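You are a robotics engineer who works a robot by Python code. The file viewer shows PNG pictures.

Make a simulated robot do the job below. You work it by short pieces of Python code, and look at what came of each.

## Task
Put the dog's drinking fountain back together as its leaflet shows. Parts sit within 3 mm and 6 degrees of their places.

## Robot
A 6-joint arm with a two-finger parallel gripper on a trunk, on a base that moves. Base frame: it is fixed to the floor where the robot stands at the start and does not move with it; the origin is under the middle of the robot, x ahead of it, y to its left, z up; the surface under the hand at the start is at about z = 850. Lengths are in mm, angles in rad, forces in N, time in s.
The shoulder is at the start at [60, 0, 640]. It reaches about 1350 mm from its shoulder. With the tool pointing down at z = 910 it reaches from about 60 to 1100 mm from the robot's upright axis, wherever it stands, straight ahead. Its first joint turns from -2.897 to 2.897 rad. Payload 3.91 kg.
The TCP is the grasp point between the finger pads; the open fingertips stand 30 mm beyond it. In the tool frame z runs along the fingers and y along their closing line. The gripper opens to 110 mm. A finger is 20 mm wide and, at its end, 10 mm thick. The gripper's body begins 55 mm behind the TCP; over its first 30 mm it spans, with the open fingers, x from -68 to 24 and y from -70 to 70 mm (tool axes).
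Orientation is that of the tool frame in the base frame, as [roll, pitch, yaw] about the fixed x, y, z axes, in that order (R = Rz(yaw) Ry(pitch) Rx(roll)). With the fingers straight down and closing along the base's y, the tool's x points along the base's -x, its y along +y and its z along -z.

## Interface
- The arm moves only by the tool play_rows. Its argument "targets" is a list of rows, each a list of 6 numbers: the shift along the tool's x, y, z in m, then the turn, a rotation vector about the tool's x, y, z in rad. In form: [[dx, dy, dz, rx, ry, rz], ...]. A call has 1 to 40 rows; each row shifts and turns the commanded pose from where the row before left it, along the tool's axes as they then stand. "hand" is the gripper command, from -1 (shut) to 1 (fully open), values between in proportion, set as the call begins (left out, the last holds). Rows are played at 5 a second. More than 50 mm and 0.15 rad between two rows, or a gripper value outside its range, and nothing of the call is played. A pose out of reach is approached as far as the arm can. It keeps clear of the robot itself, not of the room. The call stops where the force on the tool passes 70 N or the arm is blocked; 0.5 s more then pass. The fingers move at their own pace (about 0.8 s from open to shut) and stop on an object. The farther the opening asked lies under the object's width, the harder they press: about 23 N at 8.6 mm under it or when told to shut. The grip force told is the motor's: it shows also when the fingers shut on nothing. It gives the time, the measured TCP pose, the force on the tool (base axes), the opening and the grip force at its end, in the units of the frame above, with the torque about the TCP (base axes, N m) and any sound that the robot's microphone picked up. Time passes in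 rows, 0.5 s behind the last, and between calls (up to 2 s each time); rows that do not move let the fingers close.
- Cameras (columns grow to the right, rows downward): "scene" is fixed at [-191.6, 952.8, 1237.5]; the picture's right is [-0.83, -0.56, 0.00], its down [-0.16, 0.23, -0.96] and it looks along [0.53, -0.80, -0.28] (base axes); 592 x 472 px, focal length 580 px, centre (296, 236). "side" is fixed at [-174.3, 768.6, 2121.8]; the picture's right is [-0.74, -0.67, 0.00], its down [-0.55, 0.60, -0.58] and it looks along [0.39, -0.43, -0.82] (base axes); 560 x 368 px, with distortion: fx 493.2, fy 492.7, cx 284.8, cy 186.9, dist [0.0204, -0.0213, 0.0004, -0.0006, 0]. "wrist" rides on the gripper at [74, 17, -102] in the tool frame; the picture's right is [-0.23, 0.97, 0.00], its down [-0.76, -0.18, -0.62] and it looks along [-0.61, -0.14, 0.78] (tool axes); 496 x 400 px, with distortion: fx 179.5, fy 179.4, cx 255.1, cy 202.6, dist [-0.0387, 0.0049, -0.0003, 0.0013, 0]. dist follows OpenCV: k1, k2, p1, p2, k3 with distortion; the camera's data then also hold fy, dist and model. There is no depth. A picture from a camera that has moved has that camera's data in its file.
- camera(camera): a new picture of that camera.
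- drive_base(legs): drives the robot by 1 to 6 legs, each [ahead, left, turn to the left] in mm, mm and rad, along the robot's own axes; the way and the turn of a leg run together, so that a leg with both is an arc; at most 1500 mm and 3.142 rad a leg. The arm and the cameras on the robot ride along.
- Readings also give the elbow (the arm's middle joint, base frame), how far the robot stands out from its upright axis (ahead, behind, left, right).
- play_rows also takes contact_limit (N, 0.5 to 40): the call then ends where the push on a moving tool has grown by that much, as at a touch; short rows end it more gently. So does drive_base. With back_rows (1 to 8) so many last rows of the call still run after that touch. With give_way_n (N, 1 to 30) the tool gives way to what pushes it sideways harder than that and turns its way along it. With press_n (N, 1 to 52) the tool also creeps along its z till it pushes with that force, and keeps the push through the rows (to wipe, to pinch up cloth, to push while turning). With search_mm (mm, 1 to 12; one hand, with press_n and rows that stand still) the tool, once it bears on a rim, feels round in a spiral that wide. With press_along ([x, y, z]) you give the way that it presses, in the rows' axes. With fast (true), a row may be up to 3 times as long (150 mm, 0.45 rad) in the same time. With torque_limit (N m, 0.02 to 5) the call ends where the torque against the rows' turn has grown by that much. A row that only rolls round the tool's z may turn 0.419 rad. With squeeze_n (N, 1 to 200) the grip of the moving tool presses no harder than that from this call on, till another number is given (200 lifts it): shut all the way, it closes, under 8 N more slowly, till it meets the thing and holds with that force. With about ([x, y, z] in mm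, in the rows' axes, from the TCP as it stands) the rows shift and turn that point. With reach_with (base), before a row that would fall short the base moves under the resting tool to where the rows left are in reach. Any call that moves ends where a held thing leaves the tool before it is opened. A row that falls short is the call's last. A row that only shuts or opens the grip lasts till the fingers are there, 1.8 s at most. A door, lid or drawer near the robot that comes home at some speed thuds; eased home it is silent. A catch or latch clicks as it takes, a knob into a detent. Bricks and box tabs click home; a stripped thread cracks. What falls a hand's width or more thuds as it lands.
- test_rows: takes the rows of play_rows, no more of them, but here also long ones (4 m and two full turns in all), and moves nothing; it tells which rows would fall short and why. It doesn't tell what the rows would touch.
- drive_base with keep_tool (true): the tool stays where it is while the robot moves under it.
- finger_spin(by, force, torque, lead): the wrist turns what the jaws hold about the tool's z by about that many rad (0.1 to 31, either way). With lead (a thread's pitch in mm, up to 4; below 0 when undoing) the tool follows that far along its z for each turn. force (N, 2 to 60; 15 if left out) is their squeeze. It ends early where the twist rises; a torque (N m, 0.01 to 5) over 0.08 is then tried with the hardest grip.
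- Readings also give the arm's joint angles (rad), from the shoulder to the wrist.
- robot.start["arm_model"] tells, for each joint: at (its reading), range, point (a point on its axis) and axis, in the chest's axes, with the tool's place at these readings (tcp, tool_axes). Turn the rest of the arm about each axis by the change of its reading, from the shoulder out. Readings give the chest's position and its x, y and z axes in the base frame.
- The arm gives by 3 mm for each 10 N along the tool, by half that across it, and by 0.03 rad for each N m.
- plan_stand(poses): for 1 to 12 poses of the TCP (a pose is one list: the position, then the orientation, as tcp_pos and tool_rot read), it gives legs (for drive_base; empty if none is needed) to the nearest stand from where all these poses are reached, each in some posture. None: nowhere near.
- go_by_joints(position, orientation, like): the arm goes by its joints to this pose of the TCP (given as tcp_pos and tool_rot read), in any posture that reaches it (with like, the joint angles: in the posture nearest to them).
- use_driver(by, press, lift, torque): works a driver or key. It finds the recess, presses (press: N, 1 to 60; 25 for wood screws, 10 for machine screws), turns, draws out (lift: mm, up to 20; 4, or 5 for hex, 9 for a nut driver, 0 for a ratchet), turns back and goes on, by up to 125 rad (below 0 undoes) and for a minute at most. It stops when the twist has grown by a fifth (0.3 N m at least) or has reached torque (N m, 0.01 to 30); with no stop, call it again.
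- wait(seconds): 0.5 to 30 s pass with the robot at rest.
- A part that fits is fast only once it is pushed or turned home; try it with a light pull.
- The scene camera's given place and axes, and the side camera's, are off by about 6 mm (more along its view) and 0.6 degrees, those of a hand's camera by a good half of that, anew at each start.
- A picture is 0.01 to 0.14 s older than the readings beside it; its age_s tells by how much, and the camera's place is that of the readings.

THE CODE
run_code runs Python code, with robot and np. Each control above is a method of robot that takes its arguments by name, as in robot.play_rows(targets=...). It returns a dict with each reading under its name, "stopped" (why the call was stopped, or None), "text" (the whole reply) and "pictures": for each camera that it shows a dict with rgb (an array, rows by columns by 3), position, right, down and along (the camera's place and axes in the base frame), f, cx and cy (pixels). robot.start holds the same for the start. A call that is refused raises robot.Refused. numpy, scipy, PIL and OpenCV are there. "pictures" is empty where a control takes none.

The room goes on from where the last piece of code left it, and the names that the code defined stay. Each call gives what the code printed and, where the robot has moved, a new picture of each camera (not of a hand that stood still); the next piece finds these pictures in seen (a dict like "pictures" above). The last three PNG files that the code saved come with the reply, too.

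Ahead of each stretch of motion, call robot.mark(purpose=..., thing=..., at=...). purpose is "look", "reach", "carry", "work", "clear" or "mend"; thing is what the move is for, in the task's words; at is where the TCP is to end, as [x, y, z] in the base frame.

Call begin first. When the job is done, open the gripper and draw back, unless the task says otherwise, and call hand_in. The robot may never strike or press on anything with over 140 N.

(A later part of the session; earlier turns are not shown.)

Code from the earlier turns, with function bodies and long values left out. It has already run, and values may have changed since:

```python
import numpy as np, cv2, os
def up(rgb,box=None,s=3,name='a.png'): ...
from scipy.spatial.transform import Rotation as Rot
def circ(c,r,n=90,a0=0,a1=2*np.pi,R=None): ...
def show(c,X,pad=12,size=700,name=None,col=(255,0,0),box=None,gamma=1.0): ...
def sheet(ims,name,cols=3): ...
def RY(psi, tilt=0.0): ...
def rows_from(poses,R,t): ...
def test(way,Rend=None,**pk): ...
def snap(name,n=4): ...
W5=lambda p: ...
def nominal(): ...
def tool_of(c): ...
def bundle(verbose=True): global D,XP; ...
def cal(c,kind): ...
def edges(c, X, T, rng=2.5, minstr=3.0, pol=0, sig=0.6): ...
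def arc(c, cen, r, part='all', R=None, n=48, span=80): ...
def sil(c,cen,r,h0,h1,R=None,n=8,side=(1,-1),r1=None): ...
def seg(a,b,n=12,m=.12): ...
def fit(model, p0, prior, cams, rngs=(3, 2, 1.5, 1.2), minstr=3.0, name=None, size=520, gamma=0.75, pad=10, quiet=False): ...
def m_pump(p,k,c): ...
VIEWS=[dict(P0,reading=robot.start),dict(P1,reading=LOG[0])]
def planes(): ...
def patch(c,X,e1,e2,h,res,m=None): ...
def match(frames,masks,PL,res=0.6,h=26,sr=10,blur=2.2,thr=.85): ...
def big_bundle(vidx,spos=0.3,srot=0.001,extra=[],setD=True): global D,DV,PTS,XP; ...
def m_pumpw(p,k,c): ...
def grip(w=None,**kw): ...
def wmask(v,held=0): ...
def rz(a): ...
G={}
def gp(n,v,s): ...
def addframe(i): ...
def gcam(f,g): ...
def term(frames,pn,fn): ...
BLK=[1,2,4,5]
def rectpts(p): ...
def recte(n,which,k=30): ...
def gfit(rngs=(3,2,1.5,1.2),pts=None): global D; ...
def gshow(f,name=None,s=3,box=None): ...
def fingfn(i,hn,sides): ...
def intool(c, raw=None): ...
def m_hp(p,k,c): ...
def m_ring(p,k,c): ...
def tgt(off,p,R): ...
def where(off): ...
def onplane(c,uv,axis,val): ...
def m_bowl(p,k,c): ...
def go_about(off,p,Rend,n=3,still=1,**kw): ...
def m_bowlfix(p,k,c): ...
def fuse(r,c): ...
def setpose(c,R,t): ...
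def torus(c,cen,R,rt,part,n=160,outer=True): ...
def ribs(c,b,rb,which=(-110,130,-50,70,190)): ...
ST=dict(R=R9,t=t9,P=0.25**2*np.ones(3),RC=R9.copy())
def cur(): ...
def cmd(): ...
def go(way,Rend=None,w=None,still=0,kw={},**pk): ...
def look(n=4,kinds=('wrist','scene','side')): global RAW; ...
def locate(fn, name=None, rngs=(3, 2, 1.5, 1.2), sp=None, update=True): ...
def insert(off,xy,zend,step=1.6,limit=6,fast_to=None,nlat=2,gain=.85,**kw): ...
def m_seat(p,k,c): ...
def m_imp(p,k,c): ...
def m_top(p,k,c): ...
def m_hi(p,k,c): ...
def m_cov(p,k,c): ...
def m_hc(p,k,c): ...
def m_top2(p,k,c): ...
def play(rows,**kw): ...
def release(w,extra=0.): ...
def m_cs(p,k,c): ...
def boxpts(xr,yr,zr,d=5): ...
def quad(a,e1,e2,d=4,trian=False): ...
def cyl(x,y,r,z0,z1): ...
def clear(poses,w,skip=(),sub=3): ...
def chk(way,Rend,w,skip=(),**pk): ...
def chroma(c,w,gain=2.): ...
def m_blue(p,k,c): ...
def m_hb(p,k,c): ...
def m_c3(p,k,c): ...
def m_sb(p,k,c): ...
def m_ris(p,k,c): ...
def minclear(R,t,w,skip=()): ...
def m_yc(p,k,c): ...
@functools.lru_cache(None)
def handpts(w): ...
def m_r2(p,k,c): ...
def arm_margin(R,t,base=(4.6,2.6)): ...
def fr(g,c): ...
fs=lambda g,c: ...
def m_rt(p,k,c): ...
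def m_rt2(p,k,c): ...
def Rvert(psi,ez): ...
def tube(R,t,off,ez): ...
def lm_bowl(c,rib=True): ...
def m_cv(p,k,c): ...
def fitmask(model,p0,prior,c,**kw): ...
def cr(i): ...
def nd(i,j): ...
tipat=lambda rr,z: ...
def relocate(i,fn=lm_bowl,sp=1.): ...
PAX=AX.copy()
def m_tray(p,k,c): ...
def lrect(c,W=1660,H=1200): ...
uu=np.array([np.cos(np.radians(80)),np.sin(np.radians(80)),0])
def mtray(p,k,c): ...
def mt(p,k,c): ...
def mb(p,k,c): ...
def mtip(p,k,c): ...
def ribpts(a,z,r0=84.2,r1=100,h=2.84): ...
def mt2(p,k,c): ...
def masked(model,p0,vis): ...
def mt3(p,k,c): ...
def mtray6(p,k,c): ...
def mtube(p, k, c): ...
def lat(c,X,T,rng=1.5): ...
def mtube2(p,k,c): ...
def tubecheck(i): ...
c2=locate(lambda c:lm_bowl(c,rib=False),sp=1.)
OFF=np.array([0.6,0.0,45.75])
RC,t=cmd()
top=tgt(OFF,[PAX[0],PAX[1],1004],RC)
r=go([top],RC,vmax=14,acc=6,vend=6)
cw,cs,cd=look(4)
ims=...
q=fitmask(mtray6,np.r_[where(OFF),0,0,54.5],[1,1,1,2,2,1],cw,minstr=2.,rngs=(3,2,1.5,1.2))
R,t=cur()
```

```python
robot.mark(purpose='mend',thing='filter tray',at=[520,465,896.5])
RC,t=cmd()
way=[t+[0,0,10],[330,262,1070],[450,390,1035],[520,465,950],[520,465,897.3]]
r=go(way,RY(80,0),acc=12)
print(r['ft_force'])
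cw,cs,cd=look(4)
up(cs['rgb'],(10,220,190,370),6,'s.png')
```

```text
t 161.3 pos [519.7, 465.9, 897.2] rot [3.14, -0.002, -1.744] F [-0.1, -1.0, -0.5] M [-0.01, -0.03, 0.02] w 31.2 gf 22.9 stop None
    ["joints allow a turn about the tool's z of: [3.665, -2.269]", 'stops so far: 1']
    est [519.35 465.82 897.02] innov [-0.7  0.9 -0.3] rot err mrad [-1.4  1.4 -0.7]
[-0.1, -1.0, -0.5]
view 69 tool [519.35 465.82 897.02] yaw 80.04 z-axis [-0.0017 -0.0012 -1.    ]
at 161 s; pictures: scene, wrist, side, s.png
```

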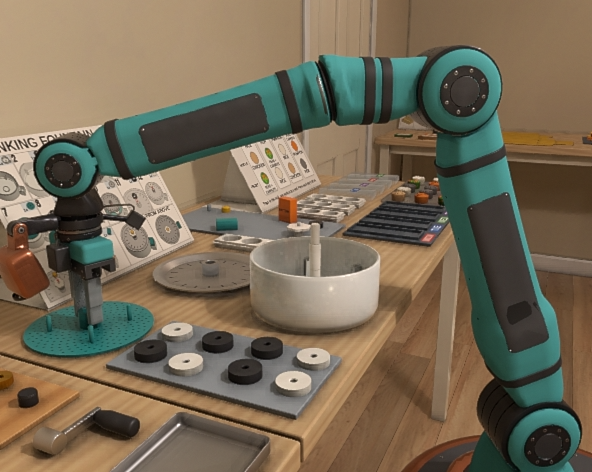

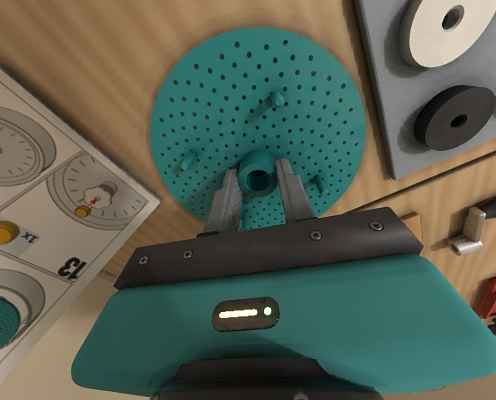

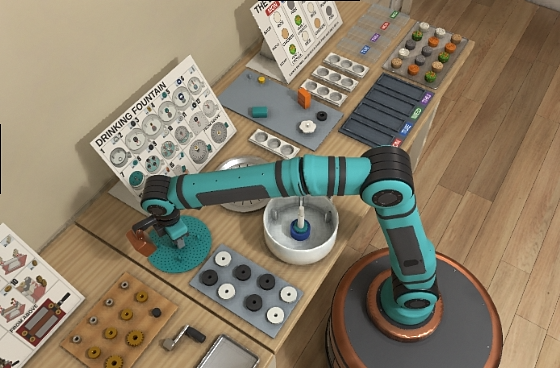

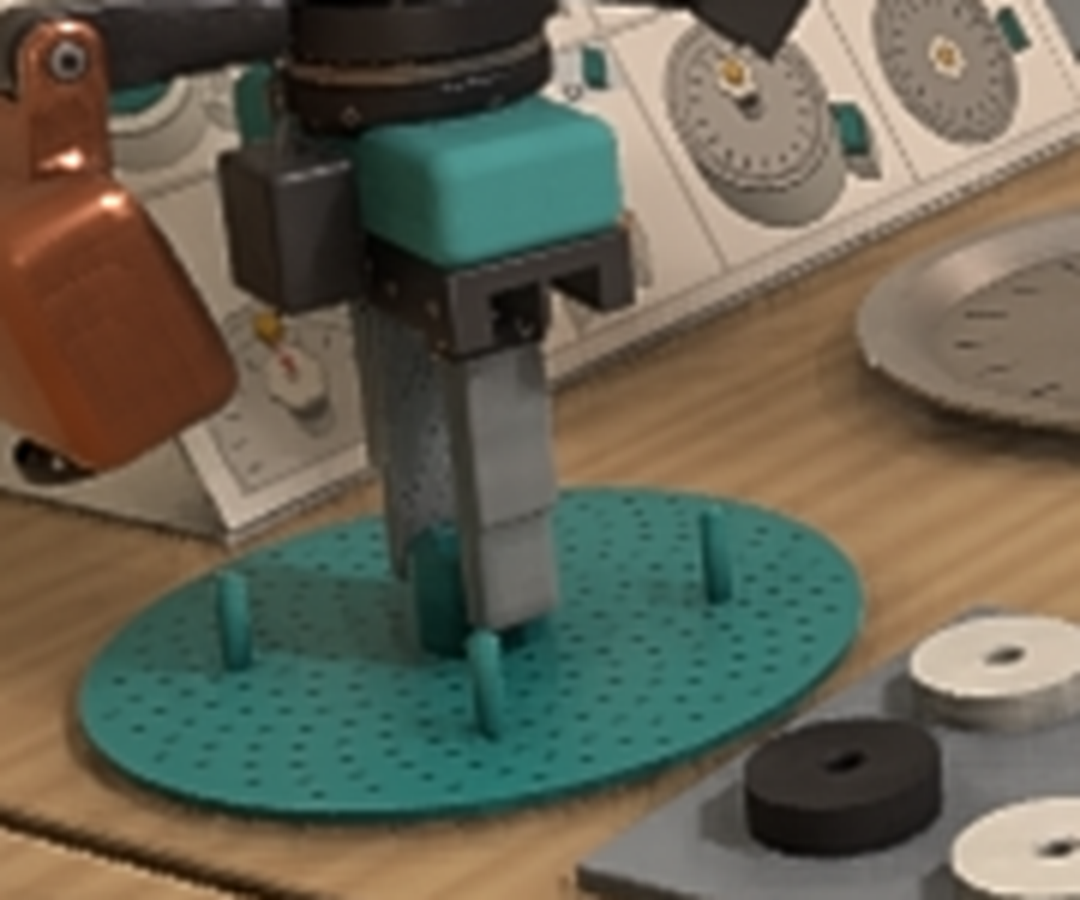

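```python
r=grip(42)
robot.mark(purpose='mend',thing='pump cover',at=[285,234.7,929])
RC,t=cmd()
r=go([t+[0,0,26]],RC)
PC=np.array([285.0,234.7,929.3]); Rp=RY(80,13)
way=[[500,445,985],[400,350,1030],PC+uu*26+[0,0,90],PC+uu*8+[0,0,32],PC+uu*2.5+[0,0,10]]
chk(way,Rp,0,rot_span=(.05,.7),acc=12)
```

```text
t 161.8 pos [520.4, 466.0, 896.6] rot [3.141, -0.004, -1.747] F [0.2, 0.6, -0.3] M [0.01, -0.02, 0.02] w 42.1 gf 0.0 stop None
    ['mean force: [-0.14, -0.26, -0.08]', "joints allow a turn about the tool's z of: [3.665, -2.269]", 'stops so far: 1']
    est [519.37 465.63 896.74] innov [ 0.  -0.4 -0.6] rot err mrad [-1.8  3.   0.7]
t 162.9 pos [520.1, 466.3, 922.3] rot [3.141, -0.002, -1.747] F [-0.4, -0.4, 0.2] M [-0.03, 0.0, 0.01] w 42.1 gf 0.0 stop None
    ["joints allow a turn about the tool's z of: [3.665, -2.269]", 'stops so far: 1']
    est [519.72 465.59 922.85] innov [ 0.7 -0.1  0.2] rot err mrad [-1.3  2.   0.7]
14 rows; every row is in reach {'bowl': (22, 'housing', [285, 237, 939]), 'tube': (6, 'fing', [285, 237, 939]), 'sleeve': (16, 'fing', [285, 237, 939])}
at 163 s; pictures: scene, wrist, side
```

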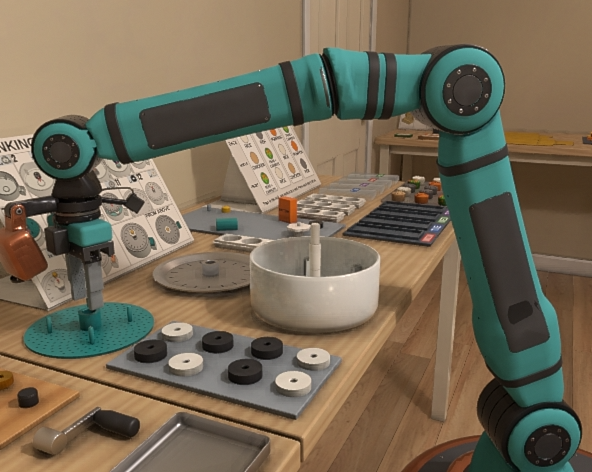

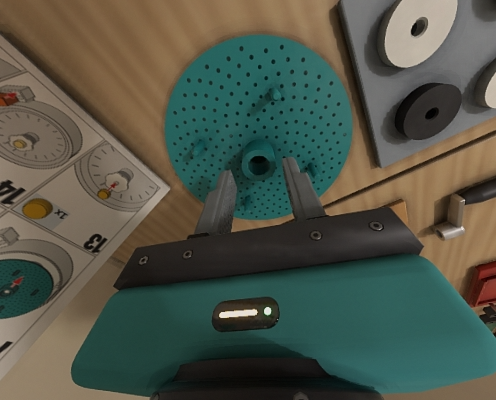

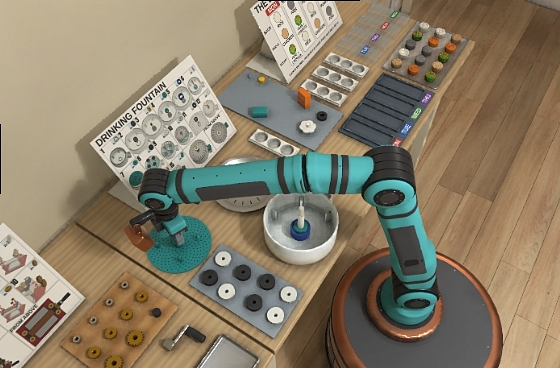

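```python
r=go(way,Rp,w=0,rot_span=(.05,.7),acc=12)
cw,cs,cd=look(6)
c2=locate(lm_bowl,sp=1.,name='a.png')
R,t=cur(); tip=t+R@[10,0,30]; print('near edge',tip,np.hypot(*(tip[:2]-PAX[:2])))
```

```text
t 166.1 pos [285.9, 237.5, 939.8] rot [-3.141, -0.222, -1.744] F [0.1, -0.6, 0.1] M [-0.03, -0.02, 0.02] w 0.0 gf 18.4 stop None
    ["joints allow a turn about the tool's z of: [3.665, -2.269]", 'stops so far: 1']
    est [285.21 237.73 939.37] innov [-0.2  0.6  0.1] rot err mrad [ 1.1 -4.9 -1.2]
view 70 tool [285.21 237.73 939.37] yaw 80.08 z-axis [-0.0372 -0.217  -0.9755]
located [286.86 237.38 940.51] shift [ 1.66 -0.35  1.15] n 176 med 0.11
near edge [284.08748686 221.23672534 913.46464341] 14.486317299004046
at 166 s; pictures: scene, wrist, side, a.png
```

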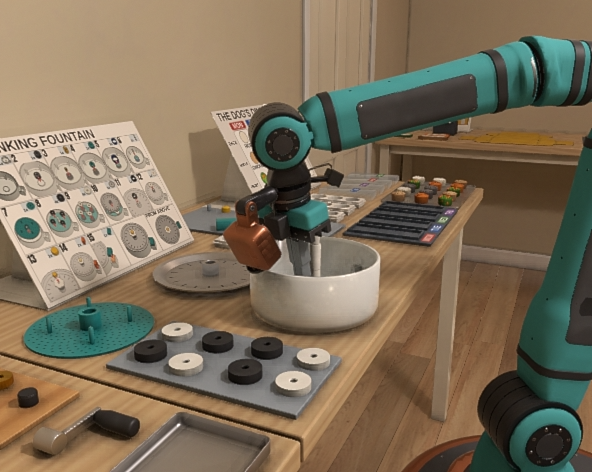

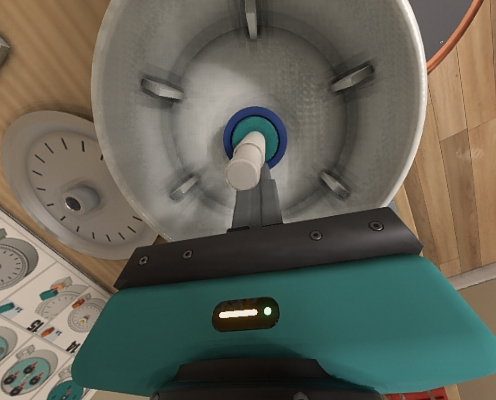

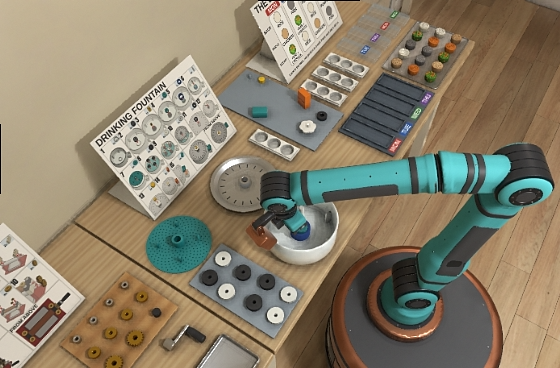

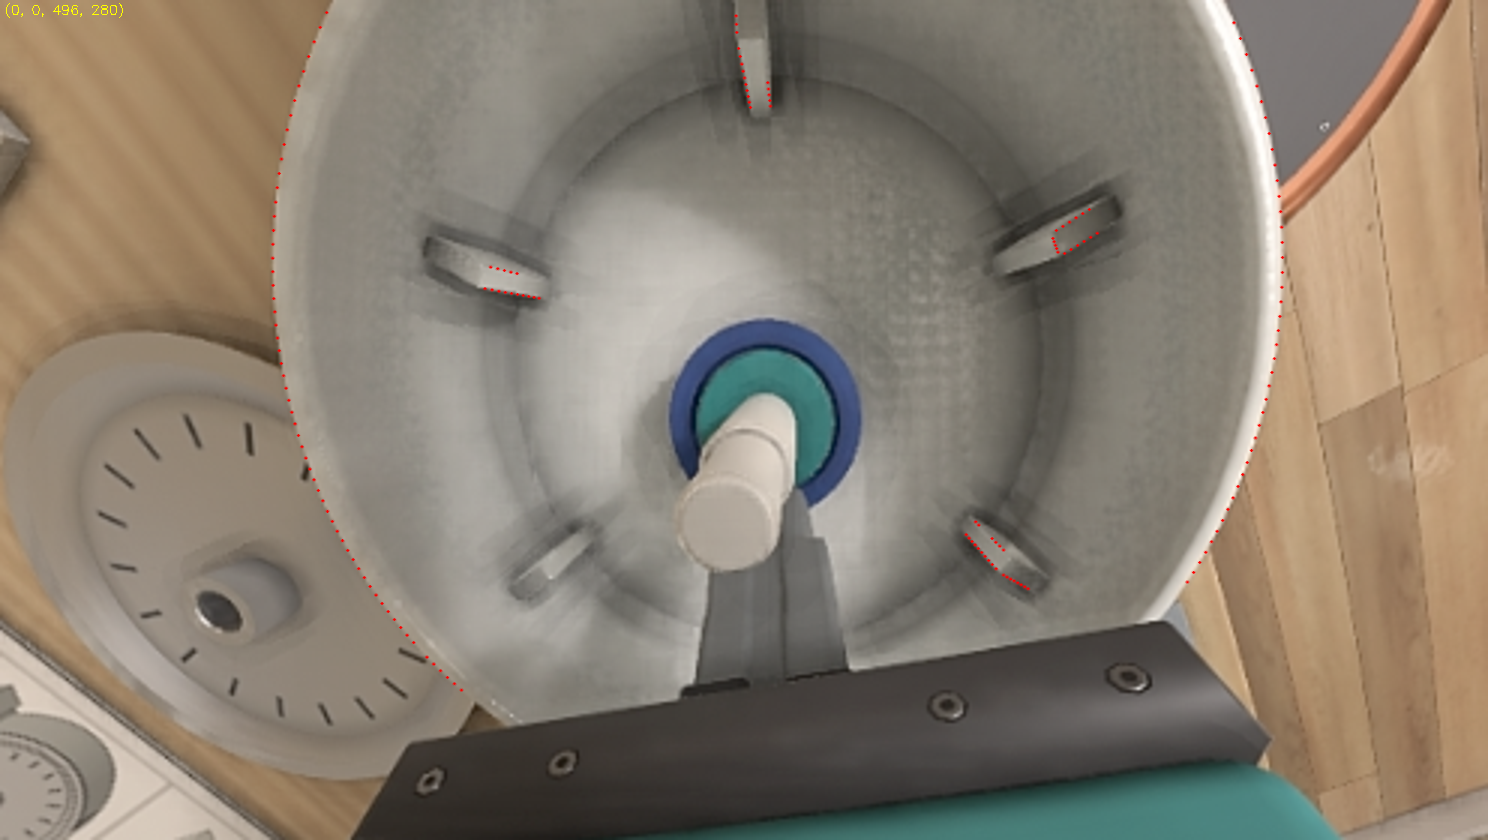

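```python
RC,t=cmd()
poses=[(RC,t+(PC+[0,0,2]-t)*u) for u in (.35,.75,1)]+[(RC,PC+[0,0,z]) for z in (.6,-.6,-1.8)]
r=play(rows_from(poses,RC,t)+[[0.]*6]*2)
def heard(r): return [l for l in r['text'].split('\n') if 'heard' in l]
k=0
while not heard(r) and r['ft_force'][2]<19 and k<5:
    RC,t=cmd(); r=play(rows_from([(RC,t+[0,0,-z]) for z in (.8,1.6)],RC,t)+[[0.]*6]*2); k+=1
print(heard(r))
```

```text
t 167.7 pos [284.5, 234.0, 928.7] rot [-3.141, -0.222, -1.744] F [0.6, 0.5, 3.9] M [-0.05, -0.02, 0.01] w 0.0 gf 18.2 stop None
    ['mean force: [-0.45, 1.25, 5.24]', "joints allow a turn about the tool's z of: [3.665, -2.269]", 'heard: snap', 'stops so far: 1']
    est [284.36 234.62 927.85] innov [-1.6 -0.2  0.9] rot err mrad [ 0.5 -3.7 -1.5]
    loaded: z 928.38
['heard: snap']
at 168 s; pictures: scene, wrist, side
```

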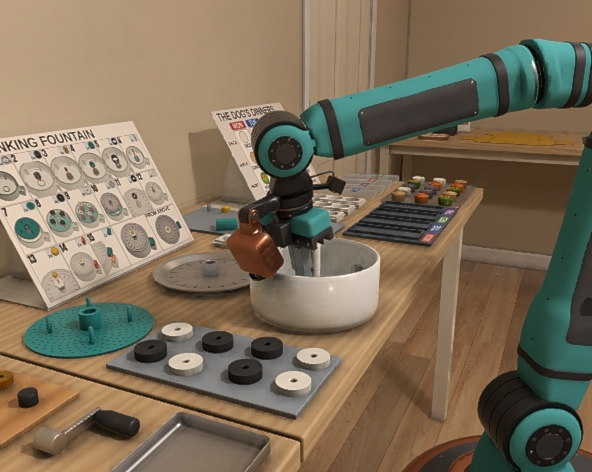

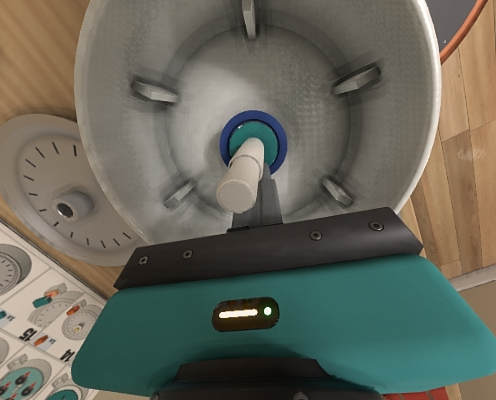

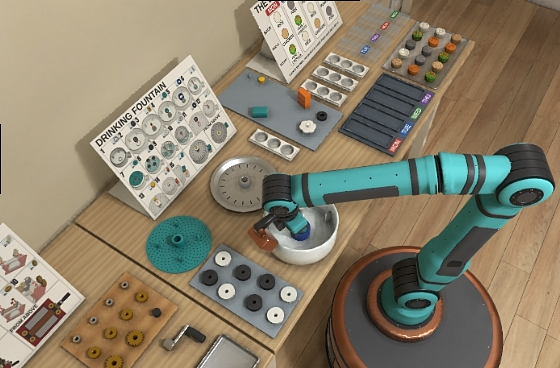

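```python
RC,t=cmd()
r=go([t+uu*3+[0,0,12]],RC,acc=8)
robot.mark(purpose='mend',thing='filter tray',at=[519.5,465.3,897])
RC,t=cmd()
way=[t+uu*5+[0,0,22], t+uu*20+[0,0,85], [400,350,1035],[519.8,465.2,975],[519.8,465.2,897.5]]
r=go(way,RY(80,0),w=46,rot_span=(.05,.7),acc=13)
cw,cs,cd=look(4)
def mtray7(p,k,c):
    R=Rot.from_rotvec(np.radians([p[3],p[4],0])).as_matrix(); o=np.array(p[:3]); e=R[:,2]
    return mtray6(p,k,c)+[arc(c,o+e*28.7,15.95,(100,260),R=R,n=40),arc(c,o+e*28.7,10.,'all',R=R,n=30)]
q=fitmask(mtray7,[519.5,465.2,850,0,0,54.5],[2,2,2,.5,.5,1],cw,minstr=2.,rngs=(3,2,1.5,1.2)); R,t=cur(); print(R.T@(q[:3]-t))
```

```text
t 168.6 pos [283.0, 236.9, 938.9] rot [-3.141, -0.222, -1.744] F [-0.3, -0.4, 0.8] M [-0.01, -0.01, 0.03] w 0.0 gf 18.4 stop None
    ["joints allow a turn about the tool's z of: [3.665, -2.269]", 'stops so far: 1']
    est [283.45 237.2  938.62] innov [-1.9 -0.5 -1.8] rot err mrad [ 2.  -4.7 -0.5]
t 171.9 pos [522.3, 464.7, 898.1] rot [-3.142, -0.004, -1.744] F [0.4, -0.1, 0.4] M [0.04, 0.0, -0.02] w 46.0 gf 0.0 stop None
    ["joints allow a turn about the tool's z of: [3.665, -2.269]", 'stops so far: 1']
    est [521.4  464.61 896.9 ] innov [ 1.7 -0.6 -0.6] rot err mrad [-0.5  3.7 -0.7]
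view 71 tool [521.4  464.61 896.9 ] yaw 80.04 z-axis [-0.0011 -0.0036 -1.    ]
fit [519.13, 465.16, 849.78, -0.02, -0.06, 54.73] sd [0.04, 0.03, 0.08, 0.1, 0.08, 0.14] n 188 med 0.11
[-0.31461069  2.3015991  47.12269897]
at 172 s; pictures: scene, wrist, side
```

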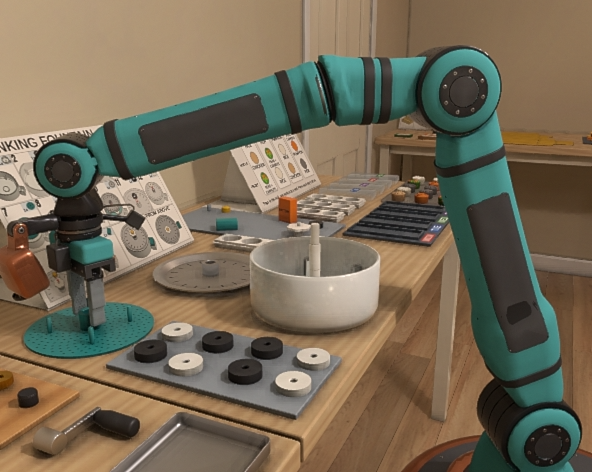

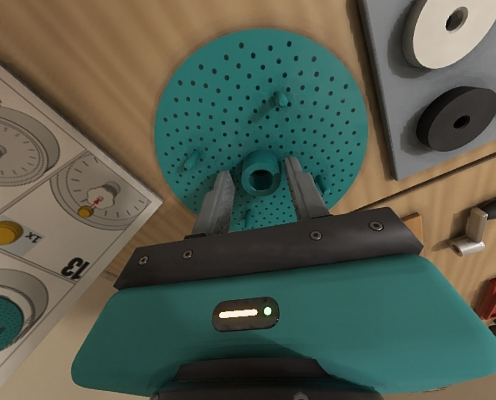

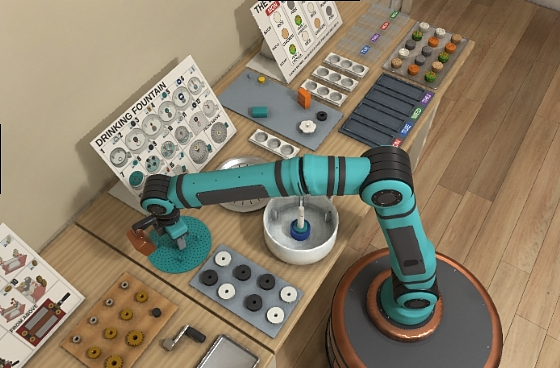

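```python
RC,t=cmd()
r=play(rows_from([(RC,np.r_[q[0]+.3,q[1],t[2]])],RC,t)+[[0.]*6]*2,hand=-1.)
cw,cs,cd=look(4)
q=fitmask(mtray7,[519.5,465.2,850,0,0,54.5],[2,2,2,.5,.5,1],cw,minstr=2.,rngs=(3,2,1.5,1.2)); R,t=cur(); OFF=R.T@(q[:3]-t); print(OFF)
robot.mark(purpose='carry',thing='filter tray',at=[279.5,207.5,951])
Re=RY(80-(q[5]-54.35),0); hov=tgt(OFF,[PAX[0]-.5,PAX[1]+.3,1002],Re)
way=[t+[0,0,50],[450,390,1040],[330,262,1076],hov+[0,0,14],hov]
r=go(way,Re,acc=14)
cw,cs,cd=look(4)
q=fitmask(mtray7,np.r_[where(OFF),0,0,54.5],[1,1,1,2,2,1],cw,minstr=2.,rngs=(3,2,1.5,1.2)); R,t=cur(); print(R.T@(q[:3]-t),where(OFF))
c2=locate(lambda c:[torus(c,G['bowl'][:3],G['bowl'][3],G['bowl'][4],(-44,20),260)],update=False,sp=.7)
```

```text
t 172.9 pos [519.3, 466.3, 898.2] rot [-3.142, -0.006, -1.744] F [0.6, 0.4, 0.5] M [0.03, -0.09, -0.01] w 31.4 gf 23.4 stop None
    ['mean force: [0.16, -0.18, 1.02]', "joints allow a turn about the tool's z of: [3.665, -2.269]", 'stops so far: 1']
    est [519.43 465.64 897.44] innov [0.  0.9 1. ] rot err mrad [-0.5  4.5 -0.3]
view 72 tool [519.43 465.64 897.44] yaw 80.02 z-axis [-0.0014 -0.0047 -1.    ]
fit [519.29, 465.0, 849.97, -0.02, -0.11, 54.77] sd [0.04, 0.03, 0.07, 0.09, 0.07, 0.11] n 173 med 0.09
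[ 0.42285158  0.00424759 47.47710244]
t 176.3 pos [277.4, 209.6, 1049.5] rot [3.142, -0.001, -1.752] F [0.1, 0.2, -1.1] M [-0.03, 0.01, -0.01] w 31.3 gf 22.9 stop None
    ["joints allow a turn about the tool's z of: [3.665, -2.094]", 'stops so far: 1']
    est [ 277.34  209.48 1049.69] innov [-1.8  1.3  0.2] rot err mrad [0.6 1.2 0.2]
view 73 tool [ 277.34  209.48 1049.69] yaw 79.58 z-axis [ 0.0003 -0.0013 -1.    ]
fit [277.3, 209.02, 1002.18, 0.06, -0.13, 54.23] sd [0.04, 0.03, 0.07, 0.09, 0.07, 0.11] n 179 med 0.11
[ 0.40012744 -0.01349386 47.51484619] [ 277.27  209.   1002.21]
located [ 278.93  208.2  1049.3 ] shift [ 1.59 -1.28 -0.39] n 40 med 0.16
at 176 s; pictures: scene, wrist, side
```

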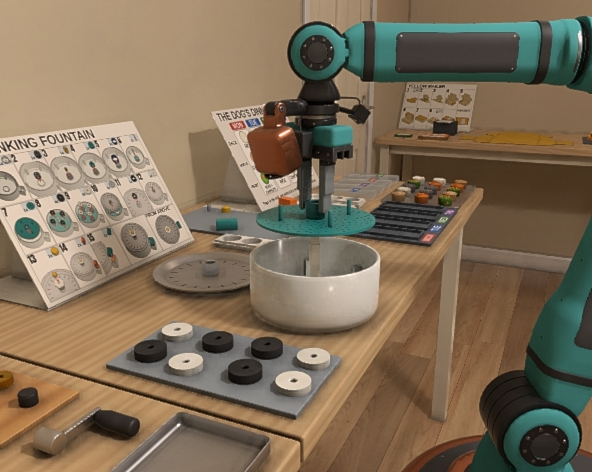

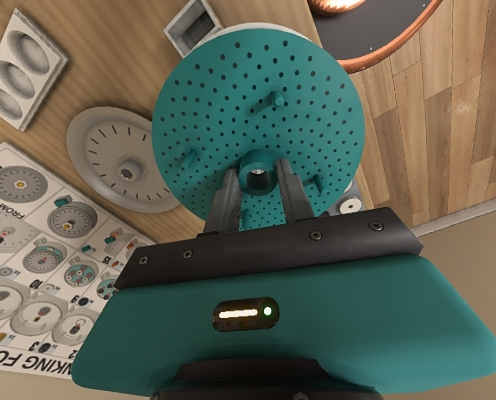

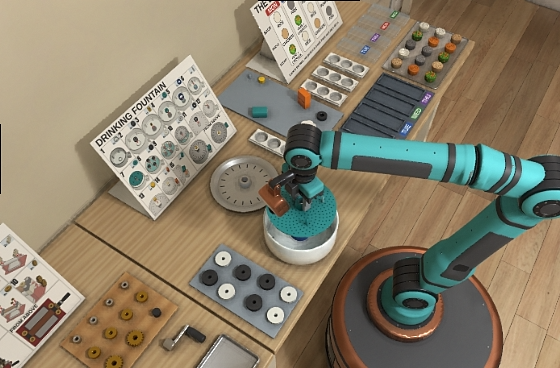

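```python
ST['t']=ST['t']+[0.95,-0.75,0]; ST['P']=np.ones(3)*.3**2
r=insert(OFF,PAX[:2],966.5,step=4.5,limit=3,gain=1.)
def traytip(name=None):
    cw,cs,cd=look(6)
    c2=locate(lambda c:[torus(c,G['bowl'][:3],G['bowl'][3],G['bowl'][4],(-70,70),260)],sp=1.)
    q=fitmask(mtray6,np.r_[where(OFF),0,0,54.5],[1,1,1,2,2,1],c2,minstr=2.,rngs=(2,1.5,1.2))
    tp=fit(mtip,[PAX[0],PAX[1],994.4,6.0],[2,2,.1,.3],[c2],name=name,size=800,pad=25)
    print('tray-axis',np.round(q[:2]-PAX[:2],2),'tray-tip',np.round(q[:2]-tp[:2],2)); return q,tp
q,tp=traytip('a.png')
```

```text
lateral [ 1.24 -0.75]
t 178.3 pos [279.7, 206.6, 1014.6] rot [-3.14, -0.001, -1.752] F [0.1, -0.1, -1.2] M [-0.01, -0.02, -0.01] w 31.3 gf 22.9 stop None
    ["joints allow a turn about the tool's z of: [3.665, -2.094]", 'stops so far: 1']
    est [ 279.14  207.34 1013.98] innov [-0.7 -1.2 -0. ] rot err mrad [ 0.9  1.4 -0.1]
part at [279.09 206.85 966.5 ]
view 74 tool [ 279.14  207.34 1013.98] yaw 79.59 z-axis [ 0.0006 -0.0017 -1.    ]
located [ 280.27  207.26 1012.91] shift [ 1.13 -0.08 -1.07] n 96 med 0.13
fit [280.25, 206.77, 965.47, 0.05, -0.1, 54.25] sd [0.05, 0.04, 0.08, 0.1, 0.07, 0.11] n 132 med 0.09
fit [279.02, 206.72, 994.4, 6.04] sd [0.08, 0.12, 0.1, 0.06] n 30 med 0.05
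tray-axis [ 0.79 -0.73] tray-tip [1.24 0.05]
at 178 s; pictures: scene, wrist, side, a.png
```

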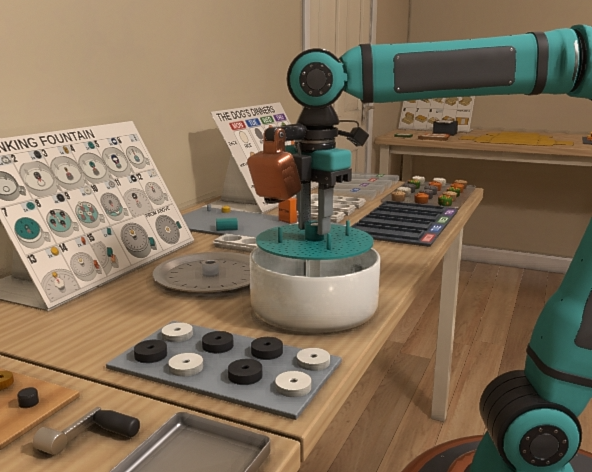

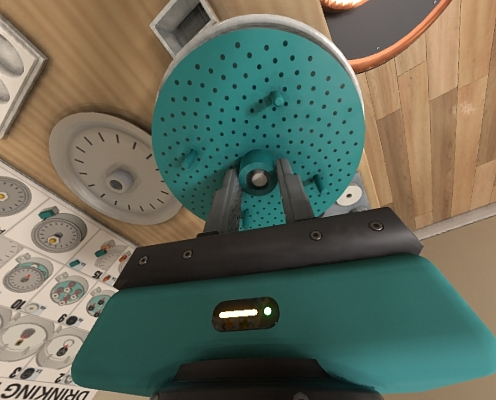

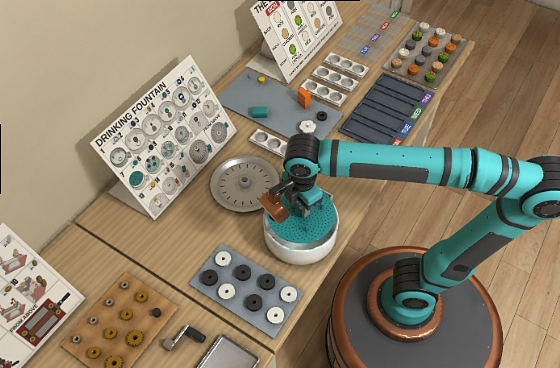

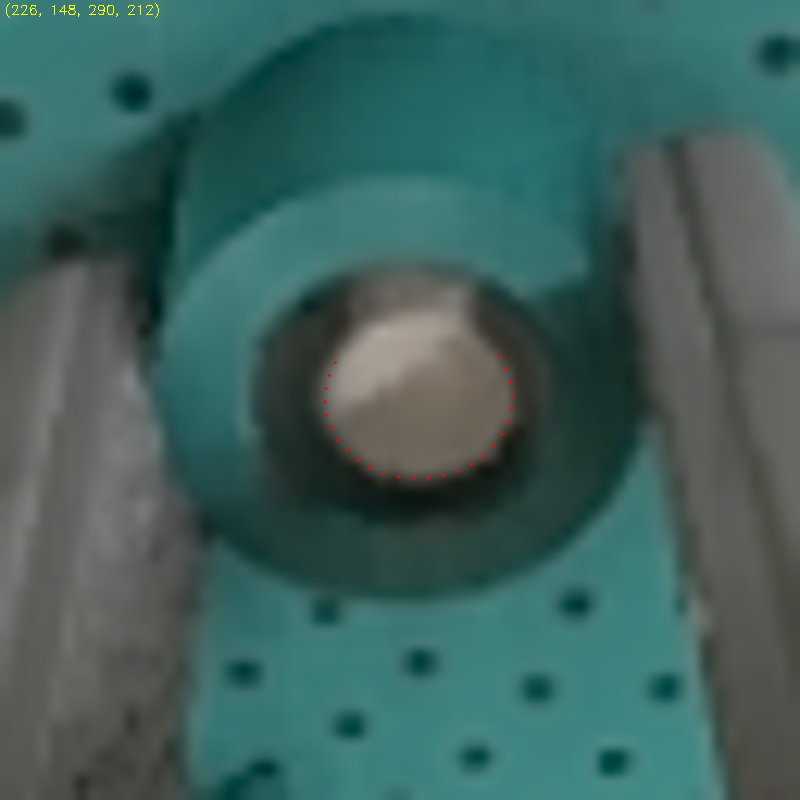

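```python
RC,t=cmd()
r=play(rows_from([(RC,t+[-.95,.5,-1.0])],RC,t))
q,tp=traytip('a.png')
```

```text
t 179.0 pos [278.6, 208.5, 1012.3] rot [-3.14, -0.001, -1.752] F [-0.3, -0.2, -1.6] M [-0.01, 0.0, 0.0] w 31.3 gf 22.8 stop None
    ["joints allow a turn about the tool's z of: [3.665, -2.094]", 'stops so far: 1']
    est [ 279.08  207.99 1011.92] innov [-0.7  0.6  0. ] rot err mrad [1.4 1.3 0.4]
view 75 tool [ 279.08  207.99 1011.92] yaw 79.56 z-axis [ 0.0012 -0.0018 -1.    ]
located [ 279.79  207.81 1011.82] shift [ 0.71 -0.18 -0.1 ] n 100 med 0.12
fit [279.82, 207.32, 964.38, 0.02, -0.14, 54.21] sd [0.05, 0.04, 0.08, 0.1, 0.07, 0.11] n 133 med 0.1
fit [279.13, 206.93, 994.4, 5.99] sd [0.08, 0.12, 0.1, 0.07] n 30 med 0.06
tray-axis [ 0.36 -0.19] tray-tip [0.69 0.39]
at 179 s; pictures: scene, wrist, side, a.png
```

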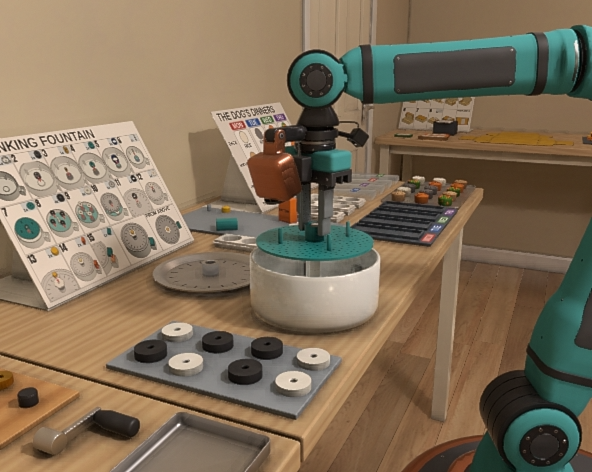

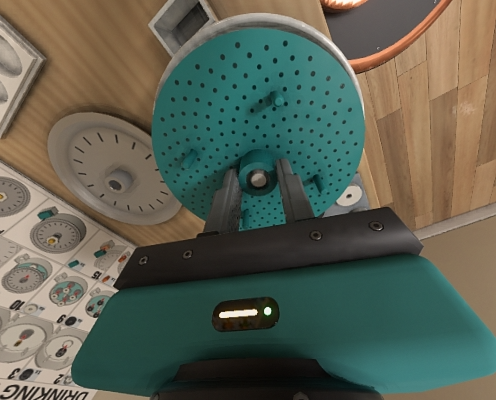

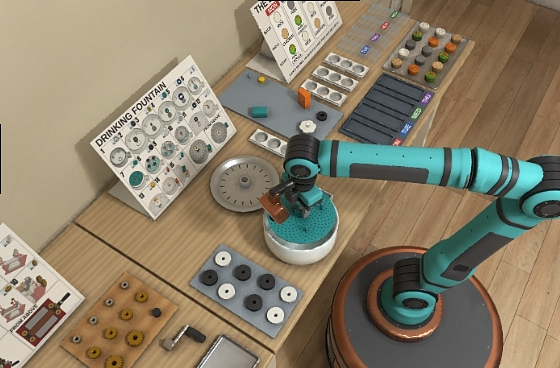

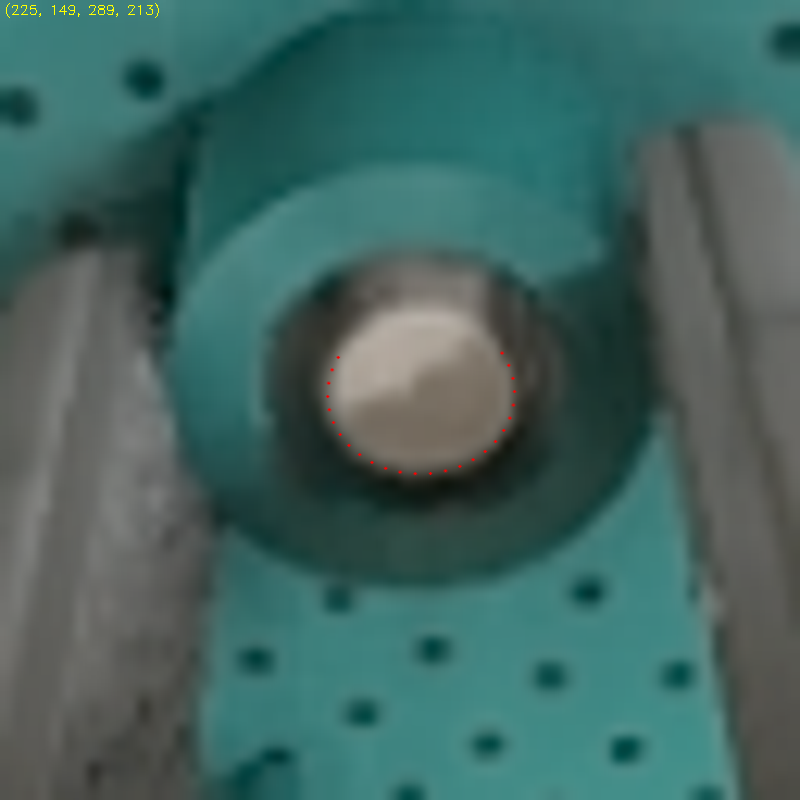

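```python
RC,t=cmd()
poses=[(RC,t+[-.45,0,-z]) for z in (.5,2.5,6,10.5,15,19.5,24)]
r=play(rows_from(poses,RC,t)); print(heard(r))
def traycheck():
    cw,cs,cd=look(6)
    c2=locate(lambda c:lm_bowl(c,rib=False),sp=1.)
    q=fitmask(mtray6,np.r_[where(OFF),0,0,54.5],[1,1,1,2,2,1],c2,minstr=2.,rngs=(2,1.5,1.2))
    print('tray-axis',np.round(q[:2]-PAX[:2],2)); return c2,q
c2,q=traycheck()
tp=fit(mtip,[PAX[0],PAX[1],994.4,6.0],[2,2,.1,.3],[c2],name='a.png',size=800,pad=35)
```

```text
t 180.7 pos [278.8, 208.1, 988.7] rot [3.142, -0.001, -1.752] F [0.6, -1.6, -0.6] M [0.02, 0.03, 0.0] w 31.3 gf 23.3 stop None
    ["joints allow a turn about the tool's z of: [3.665, -2.094]", 'stops so far: 1']
    est [278.78 208.07 988.24] innov [-1.3  0.6  1. ] rot err mrad [ 0.1  1.1 -0.2]
[]
view 76 tool [278.78 208.07 988.24] yaw 79.59 z-axis [-0.0001 -0.0014 -1.    ]
located [279.34 207.86 989.01] shift [ 0.55 -0.22  0.77] n 173 med 0.11
fit [279.29, 207.44, 941.65, 0.14, -0.05, 54.25] sd [0.04, 0.04, 0.09, 0.11, 0.08, 0.1] n 137 med 0.09
tray-axis [-0.18 -0.06]
fit [278.82, 206.03, 994.4, 6.78] sd [0.09, 0.17, 0.1, 0.1] n 27 med 0.07
at 181 s; pictures: scene, wrist, side, a.png
```

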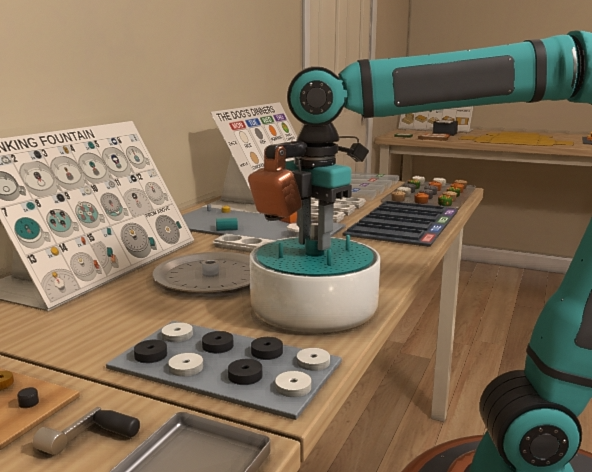

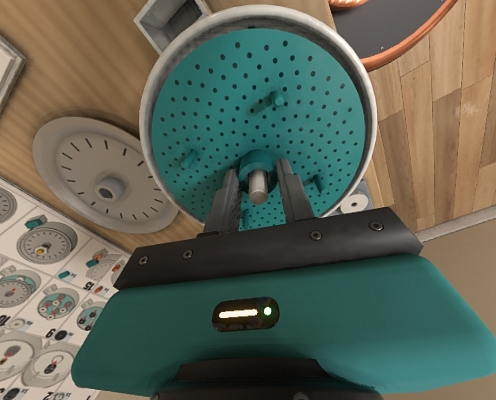

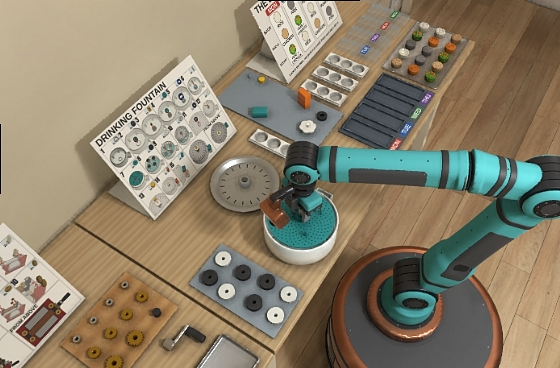

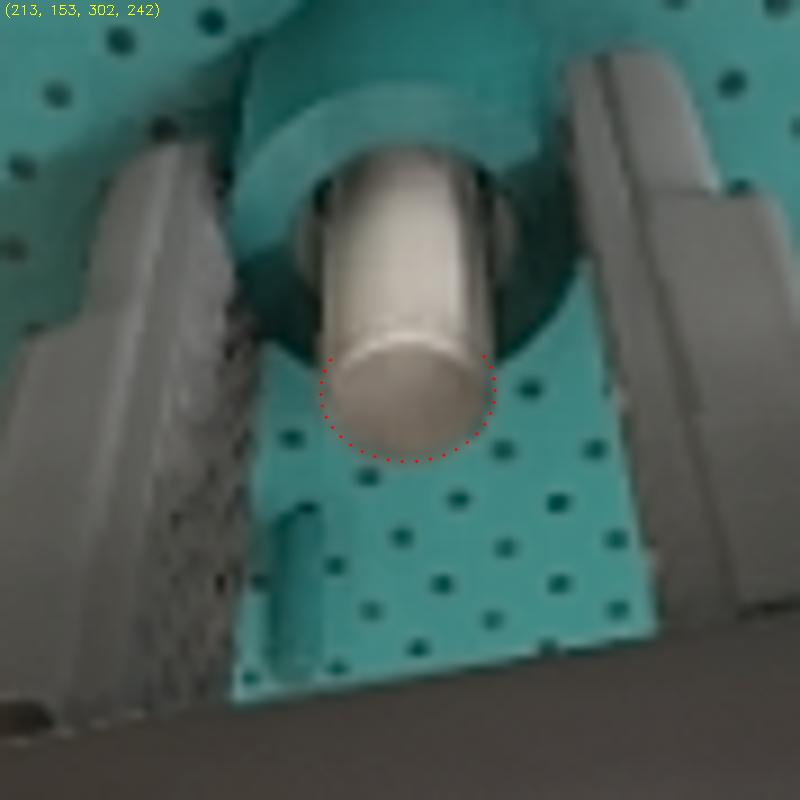

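```python
RC,t=cmd(); dz=q[2]-904.4
poses=[(RC,t+[.1*u,-.05*u,-dz*u]) for u in (.1,.24,.39,.54,.69,.82,.92,.97,1)]
r=play(rows_from(poses,RC,t)); print(heard(r))
c2,q=traycheck()
```

```text
t 182.9 pos [279.1, 208.0, 951.1] rot [3.142, -0.003, -1.754] F [0.3, 0.0, -0.8] M [0.03, -0.02, -0.01] w 31.4 gf 22.4 stop None
    ["joints allow a turn about the tool's z of: [3.665, -2.094]", 'stops so far: 1']
    est [279.09 207.6  951.7 ] innov [-0.7 -0.4 -0.1] rot err mrad [0.2 2.1 1.3]
[]
view 77 tool [279.09 207.6  951.7 ] yaw 79.51 z-axis [-0.0001 -0.0024 -1.    ]
located [279.79 207.37 951.5 ] shift [ 0.71 -0.23 -0.19] n 127 med 0.09
fit [279.77, 206.87, 904.19, 0.06, -0.08, 54.17] sd [0.05, 0.04, 0.1, 0.12, 0.09, 0.1] n 139 med 0.1
tray-axis [ 0.31 -0.64]
at 183 s; pictures: scene, wrist, side
```

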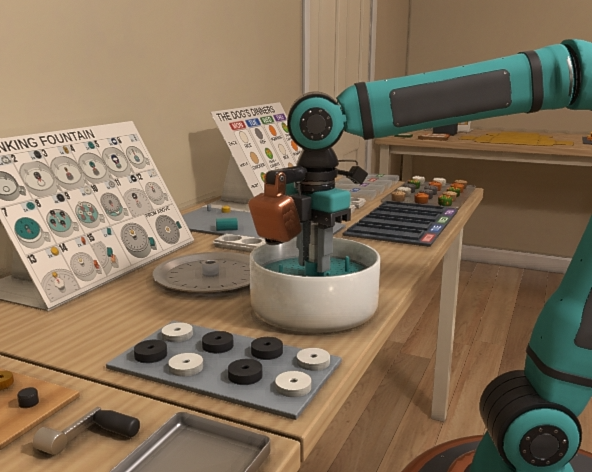

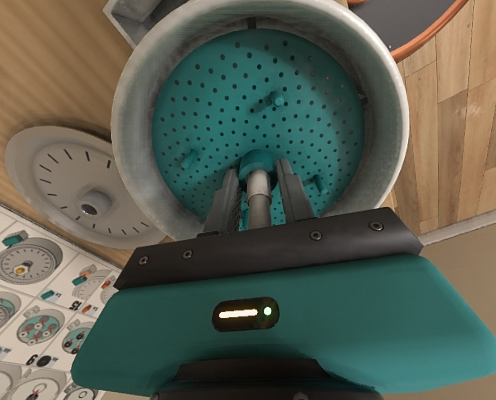

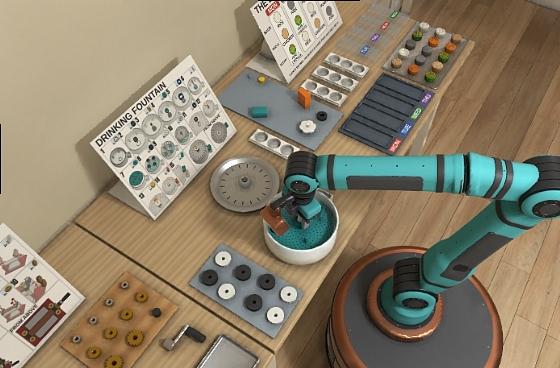

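```python
robot.mark(purpose='clear',thing='filter tray',at=[279.8,207.4,951.5])
r=grip(53); print(heard(r))
c2,q=traycheck(); TQ=q.copy()
def posts(q): return [np.array([q[0]+58*np.cos(np.radians(q[5]+90*j)),q[1]+58*np.sin(np.radians(q[5]+90*j))]) for j in range(4)]
for j,P_ in enumerate(posts(TQ)):
    print(j,np.round(P_,1))
    for psi in (60,70,80,90,99,110,120,130):
        print('   ',psi,minclear(RY(psi,0),np.r_[P_,941.],53,skip=('sleeve',)))
cs,cd=[cal(VIEWS[-1][k],k) for k in ('scene','side')]
def disctop(i): return 869.9 if i in BLK else 867.0
X=[circ(np.r_[G['disc%d'%i][:2],disctop(i)],22,24) for i in range(8)]
sheet([show(cs,X,size=750),show(cd,X,size=750)],'a.png',2)
```

```text
t 183.8 pos [278.7, 208.5, 951.2] rot [3.142, -0.003, -1.752] F [-0.1, 0.1, 0.2] M [0.0, 0.03, -0.01] w 53.5 gf 0.1 stop None
    ['mean force: [0.08, -0.08, -0.64]', "joints allow a turn about the tool's z of: [3.665, -2.094]", 'stops so far: 1']
    est [279.59 207.44 951.54] innov [-1.5  0.5  0.3] rot err mrad [-0.2  2.   0.1]
[]
view 78 tool [279.59 207.44 951.54] yaw 79.54 z-axis [-0.0002 -0.0023 -1.    ]
located [279.36 207.8  951.59] shift [-0.23  0.35  0.05] n 127 med 0.09
fit [279.37, 207.22, 904.02, 0.13, -0.11, 54.25] sd [0.04, 0.04, 0.11, 0.13, 0.09, 0.13] n 141 med 0.1
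tray-axis [-0.1  -0.29]
0 [313.3 254.3]
    60 {'bowl': (18, 'fing'), 'tube': (25, 'body')}
    70 {'bowl': (13, 'fing'), 'tube': (23, 'body')}
    80 {'bowl': (10, 'fing'), 'tube': (20, 'body')}
    90 {'bowl': (6, 'fing'), 'tube': (15, 'body')}
    99 {'bowl': (4, 'fing'), 'tube': (9, 'body')}
    110 {'bowl': (2, 'fing'), 'tube': (2, 'body')}
    120 {'bowl': (2, 'fing'), 'tube': (2, 'body')}
    130 {'bowl': (2, 'fing'), 'tube': (1, 'body')}
1 [232.3 241.1]
    60 {'bowl': (2, 'fing'), 'tube': (2, 'body')}
    70 {'bowl': (2, 'fing'), 'tube': (2, 'body')}
    80 {'bowl': (2, 'fing'), 'tube': (2, 'body')}
    90 {'bowl': (3, 'fing'), 'tube': (2, 'body')}
    99 {'bowl': (3, 'fing'), 'tube': (9, 'body')}
    110 {'bowl': (6, 'fing'), 'tube': (16, 'body')}
    120 {'bowl': (9, 'fing'), 'tube': (21, 'body')}
    130 {'bowl': (13, 'fing'), 'tube': (24, 'body')}
2 [245.5 160.1]
    60 {'bowl': (17, 'fing'), 'tube': (2, 'housing')}
    70 {'bowl': (12, 'fing'), 'tube': (2, 'housing')}
    80 {'bowl': (9, 'fing'), 'tube': (1, 'body')}
    90 {'bowl': (6, 'fing'), 'tube': (8, 'body')}
    99 {'bowl': (3, 'fing'), 'tube': (9, 'body')}
    110 {'bowl': (2, 'fing'), 'tube': (1, 'body')}
    120 {'bowl': (2, 'fing'), 'tube': (2, 'body')}
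    130 {'bowl': (2, 'fing'), 'tube': (1, 'body')}
3 [326.4 173.3]
    60 {'bowl': (2, 'fing'), 'tube': (2, 'body')}
    70 {'bowl': (2, 'fing'), 'tube': (2, 'body')}
    80 {'bowl': (2, 'fing'), 'tube': (2, 'body')}
    90 {'bowl': (2, 'fing'), 'tube': (2, 'body')}
    99 {'bowl': (4, 'fing'), 'tube': (9, 'body')}
    110 {'bowl': (6, 'fing'), 'tube': (6, 'body')}
    120 {'bowl': (10, 'fing'), 'tube': (2, 'body')}
    130 {'bowl': (14, 'fing'), 'tube': (2, 'housing')}
at 184 s; pictures: scene, wrist, side, a.png
```

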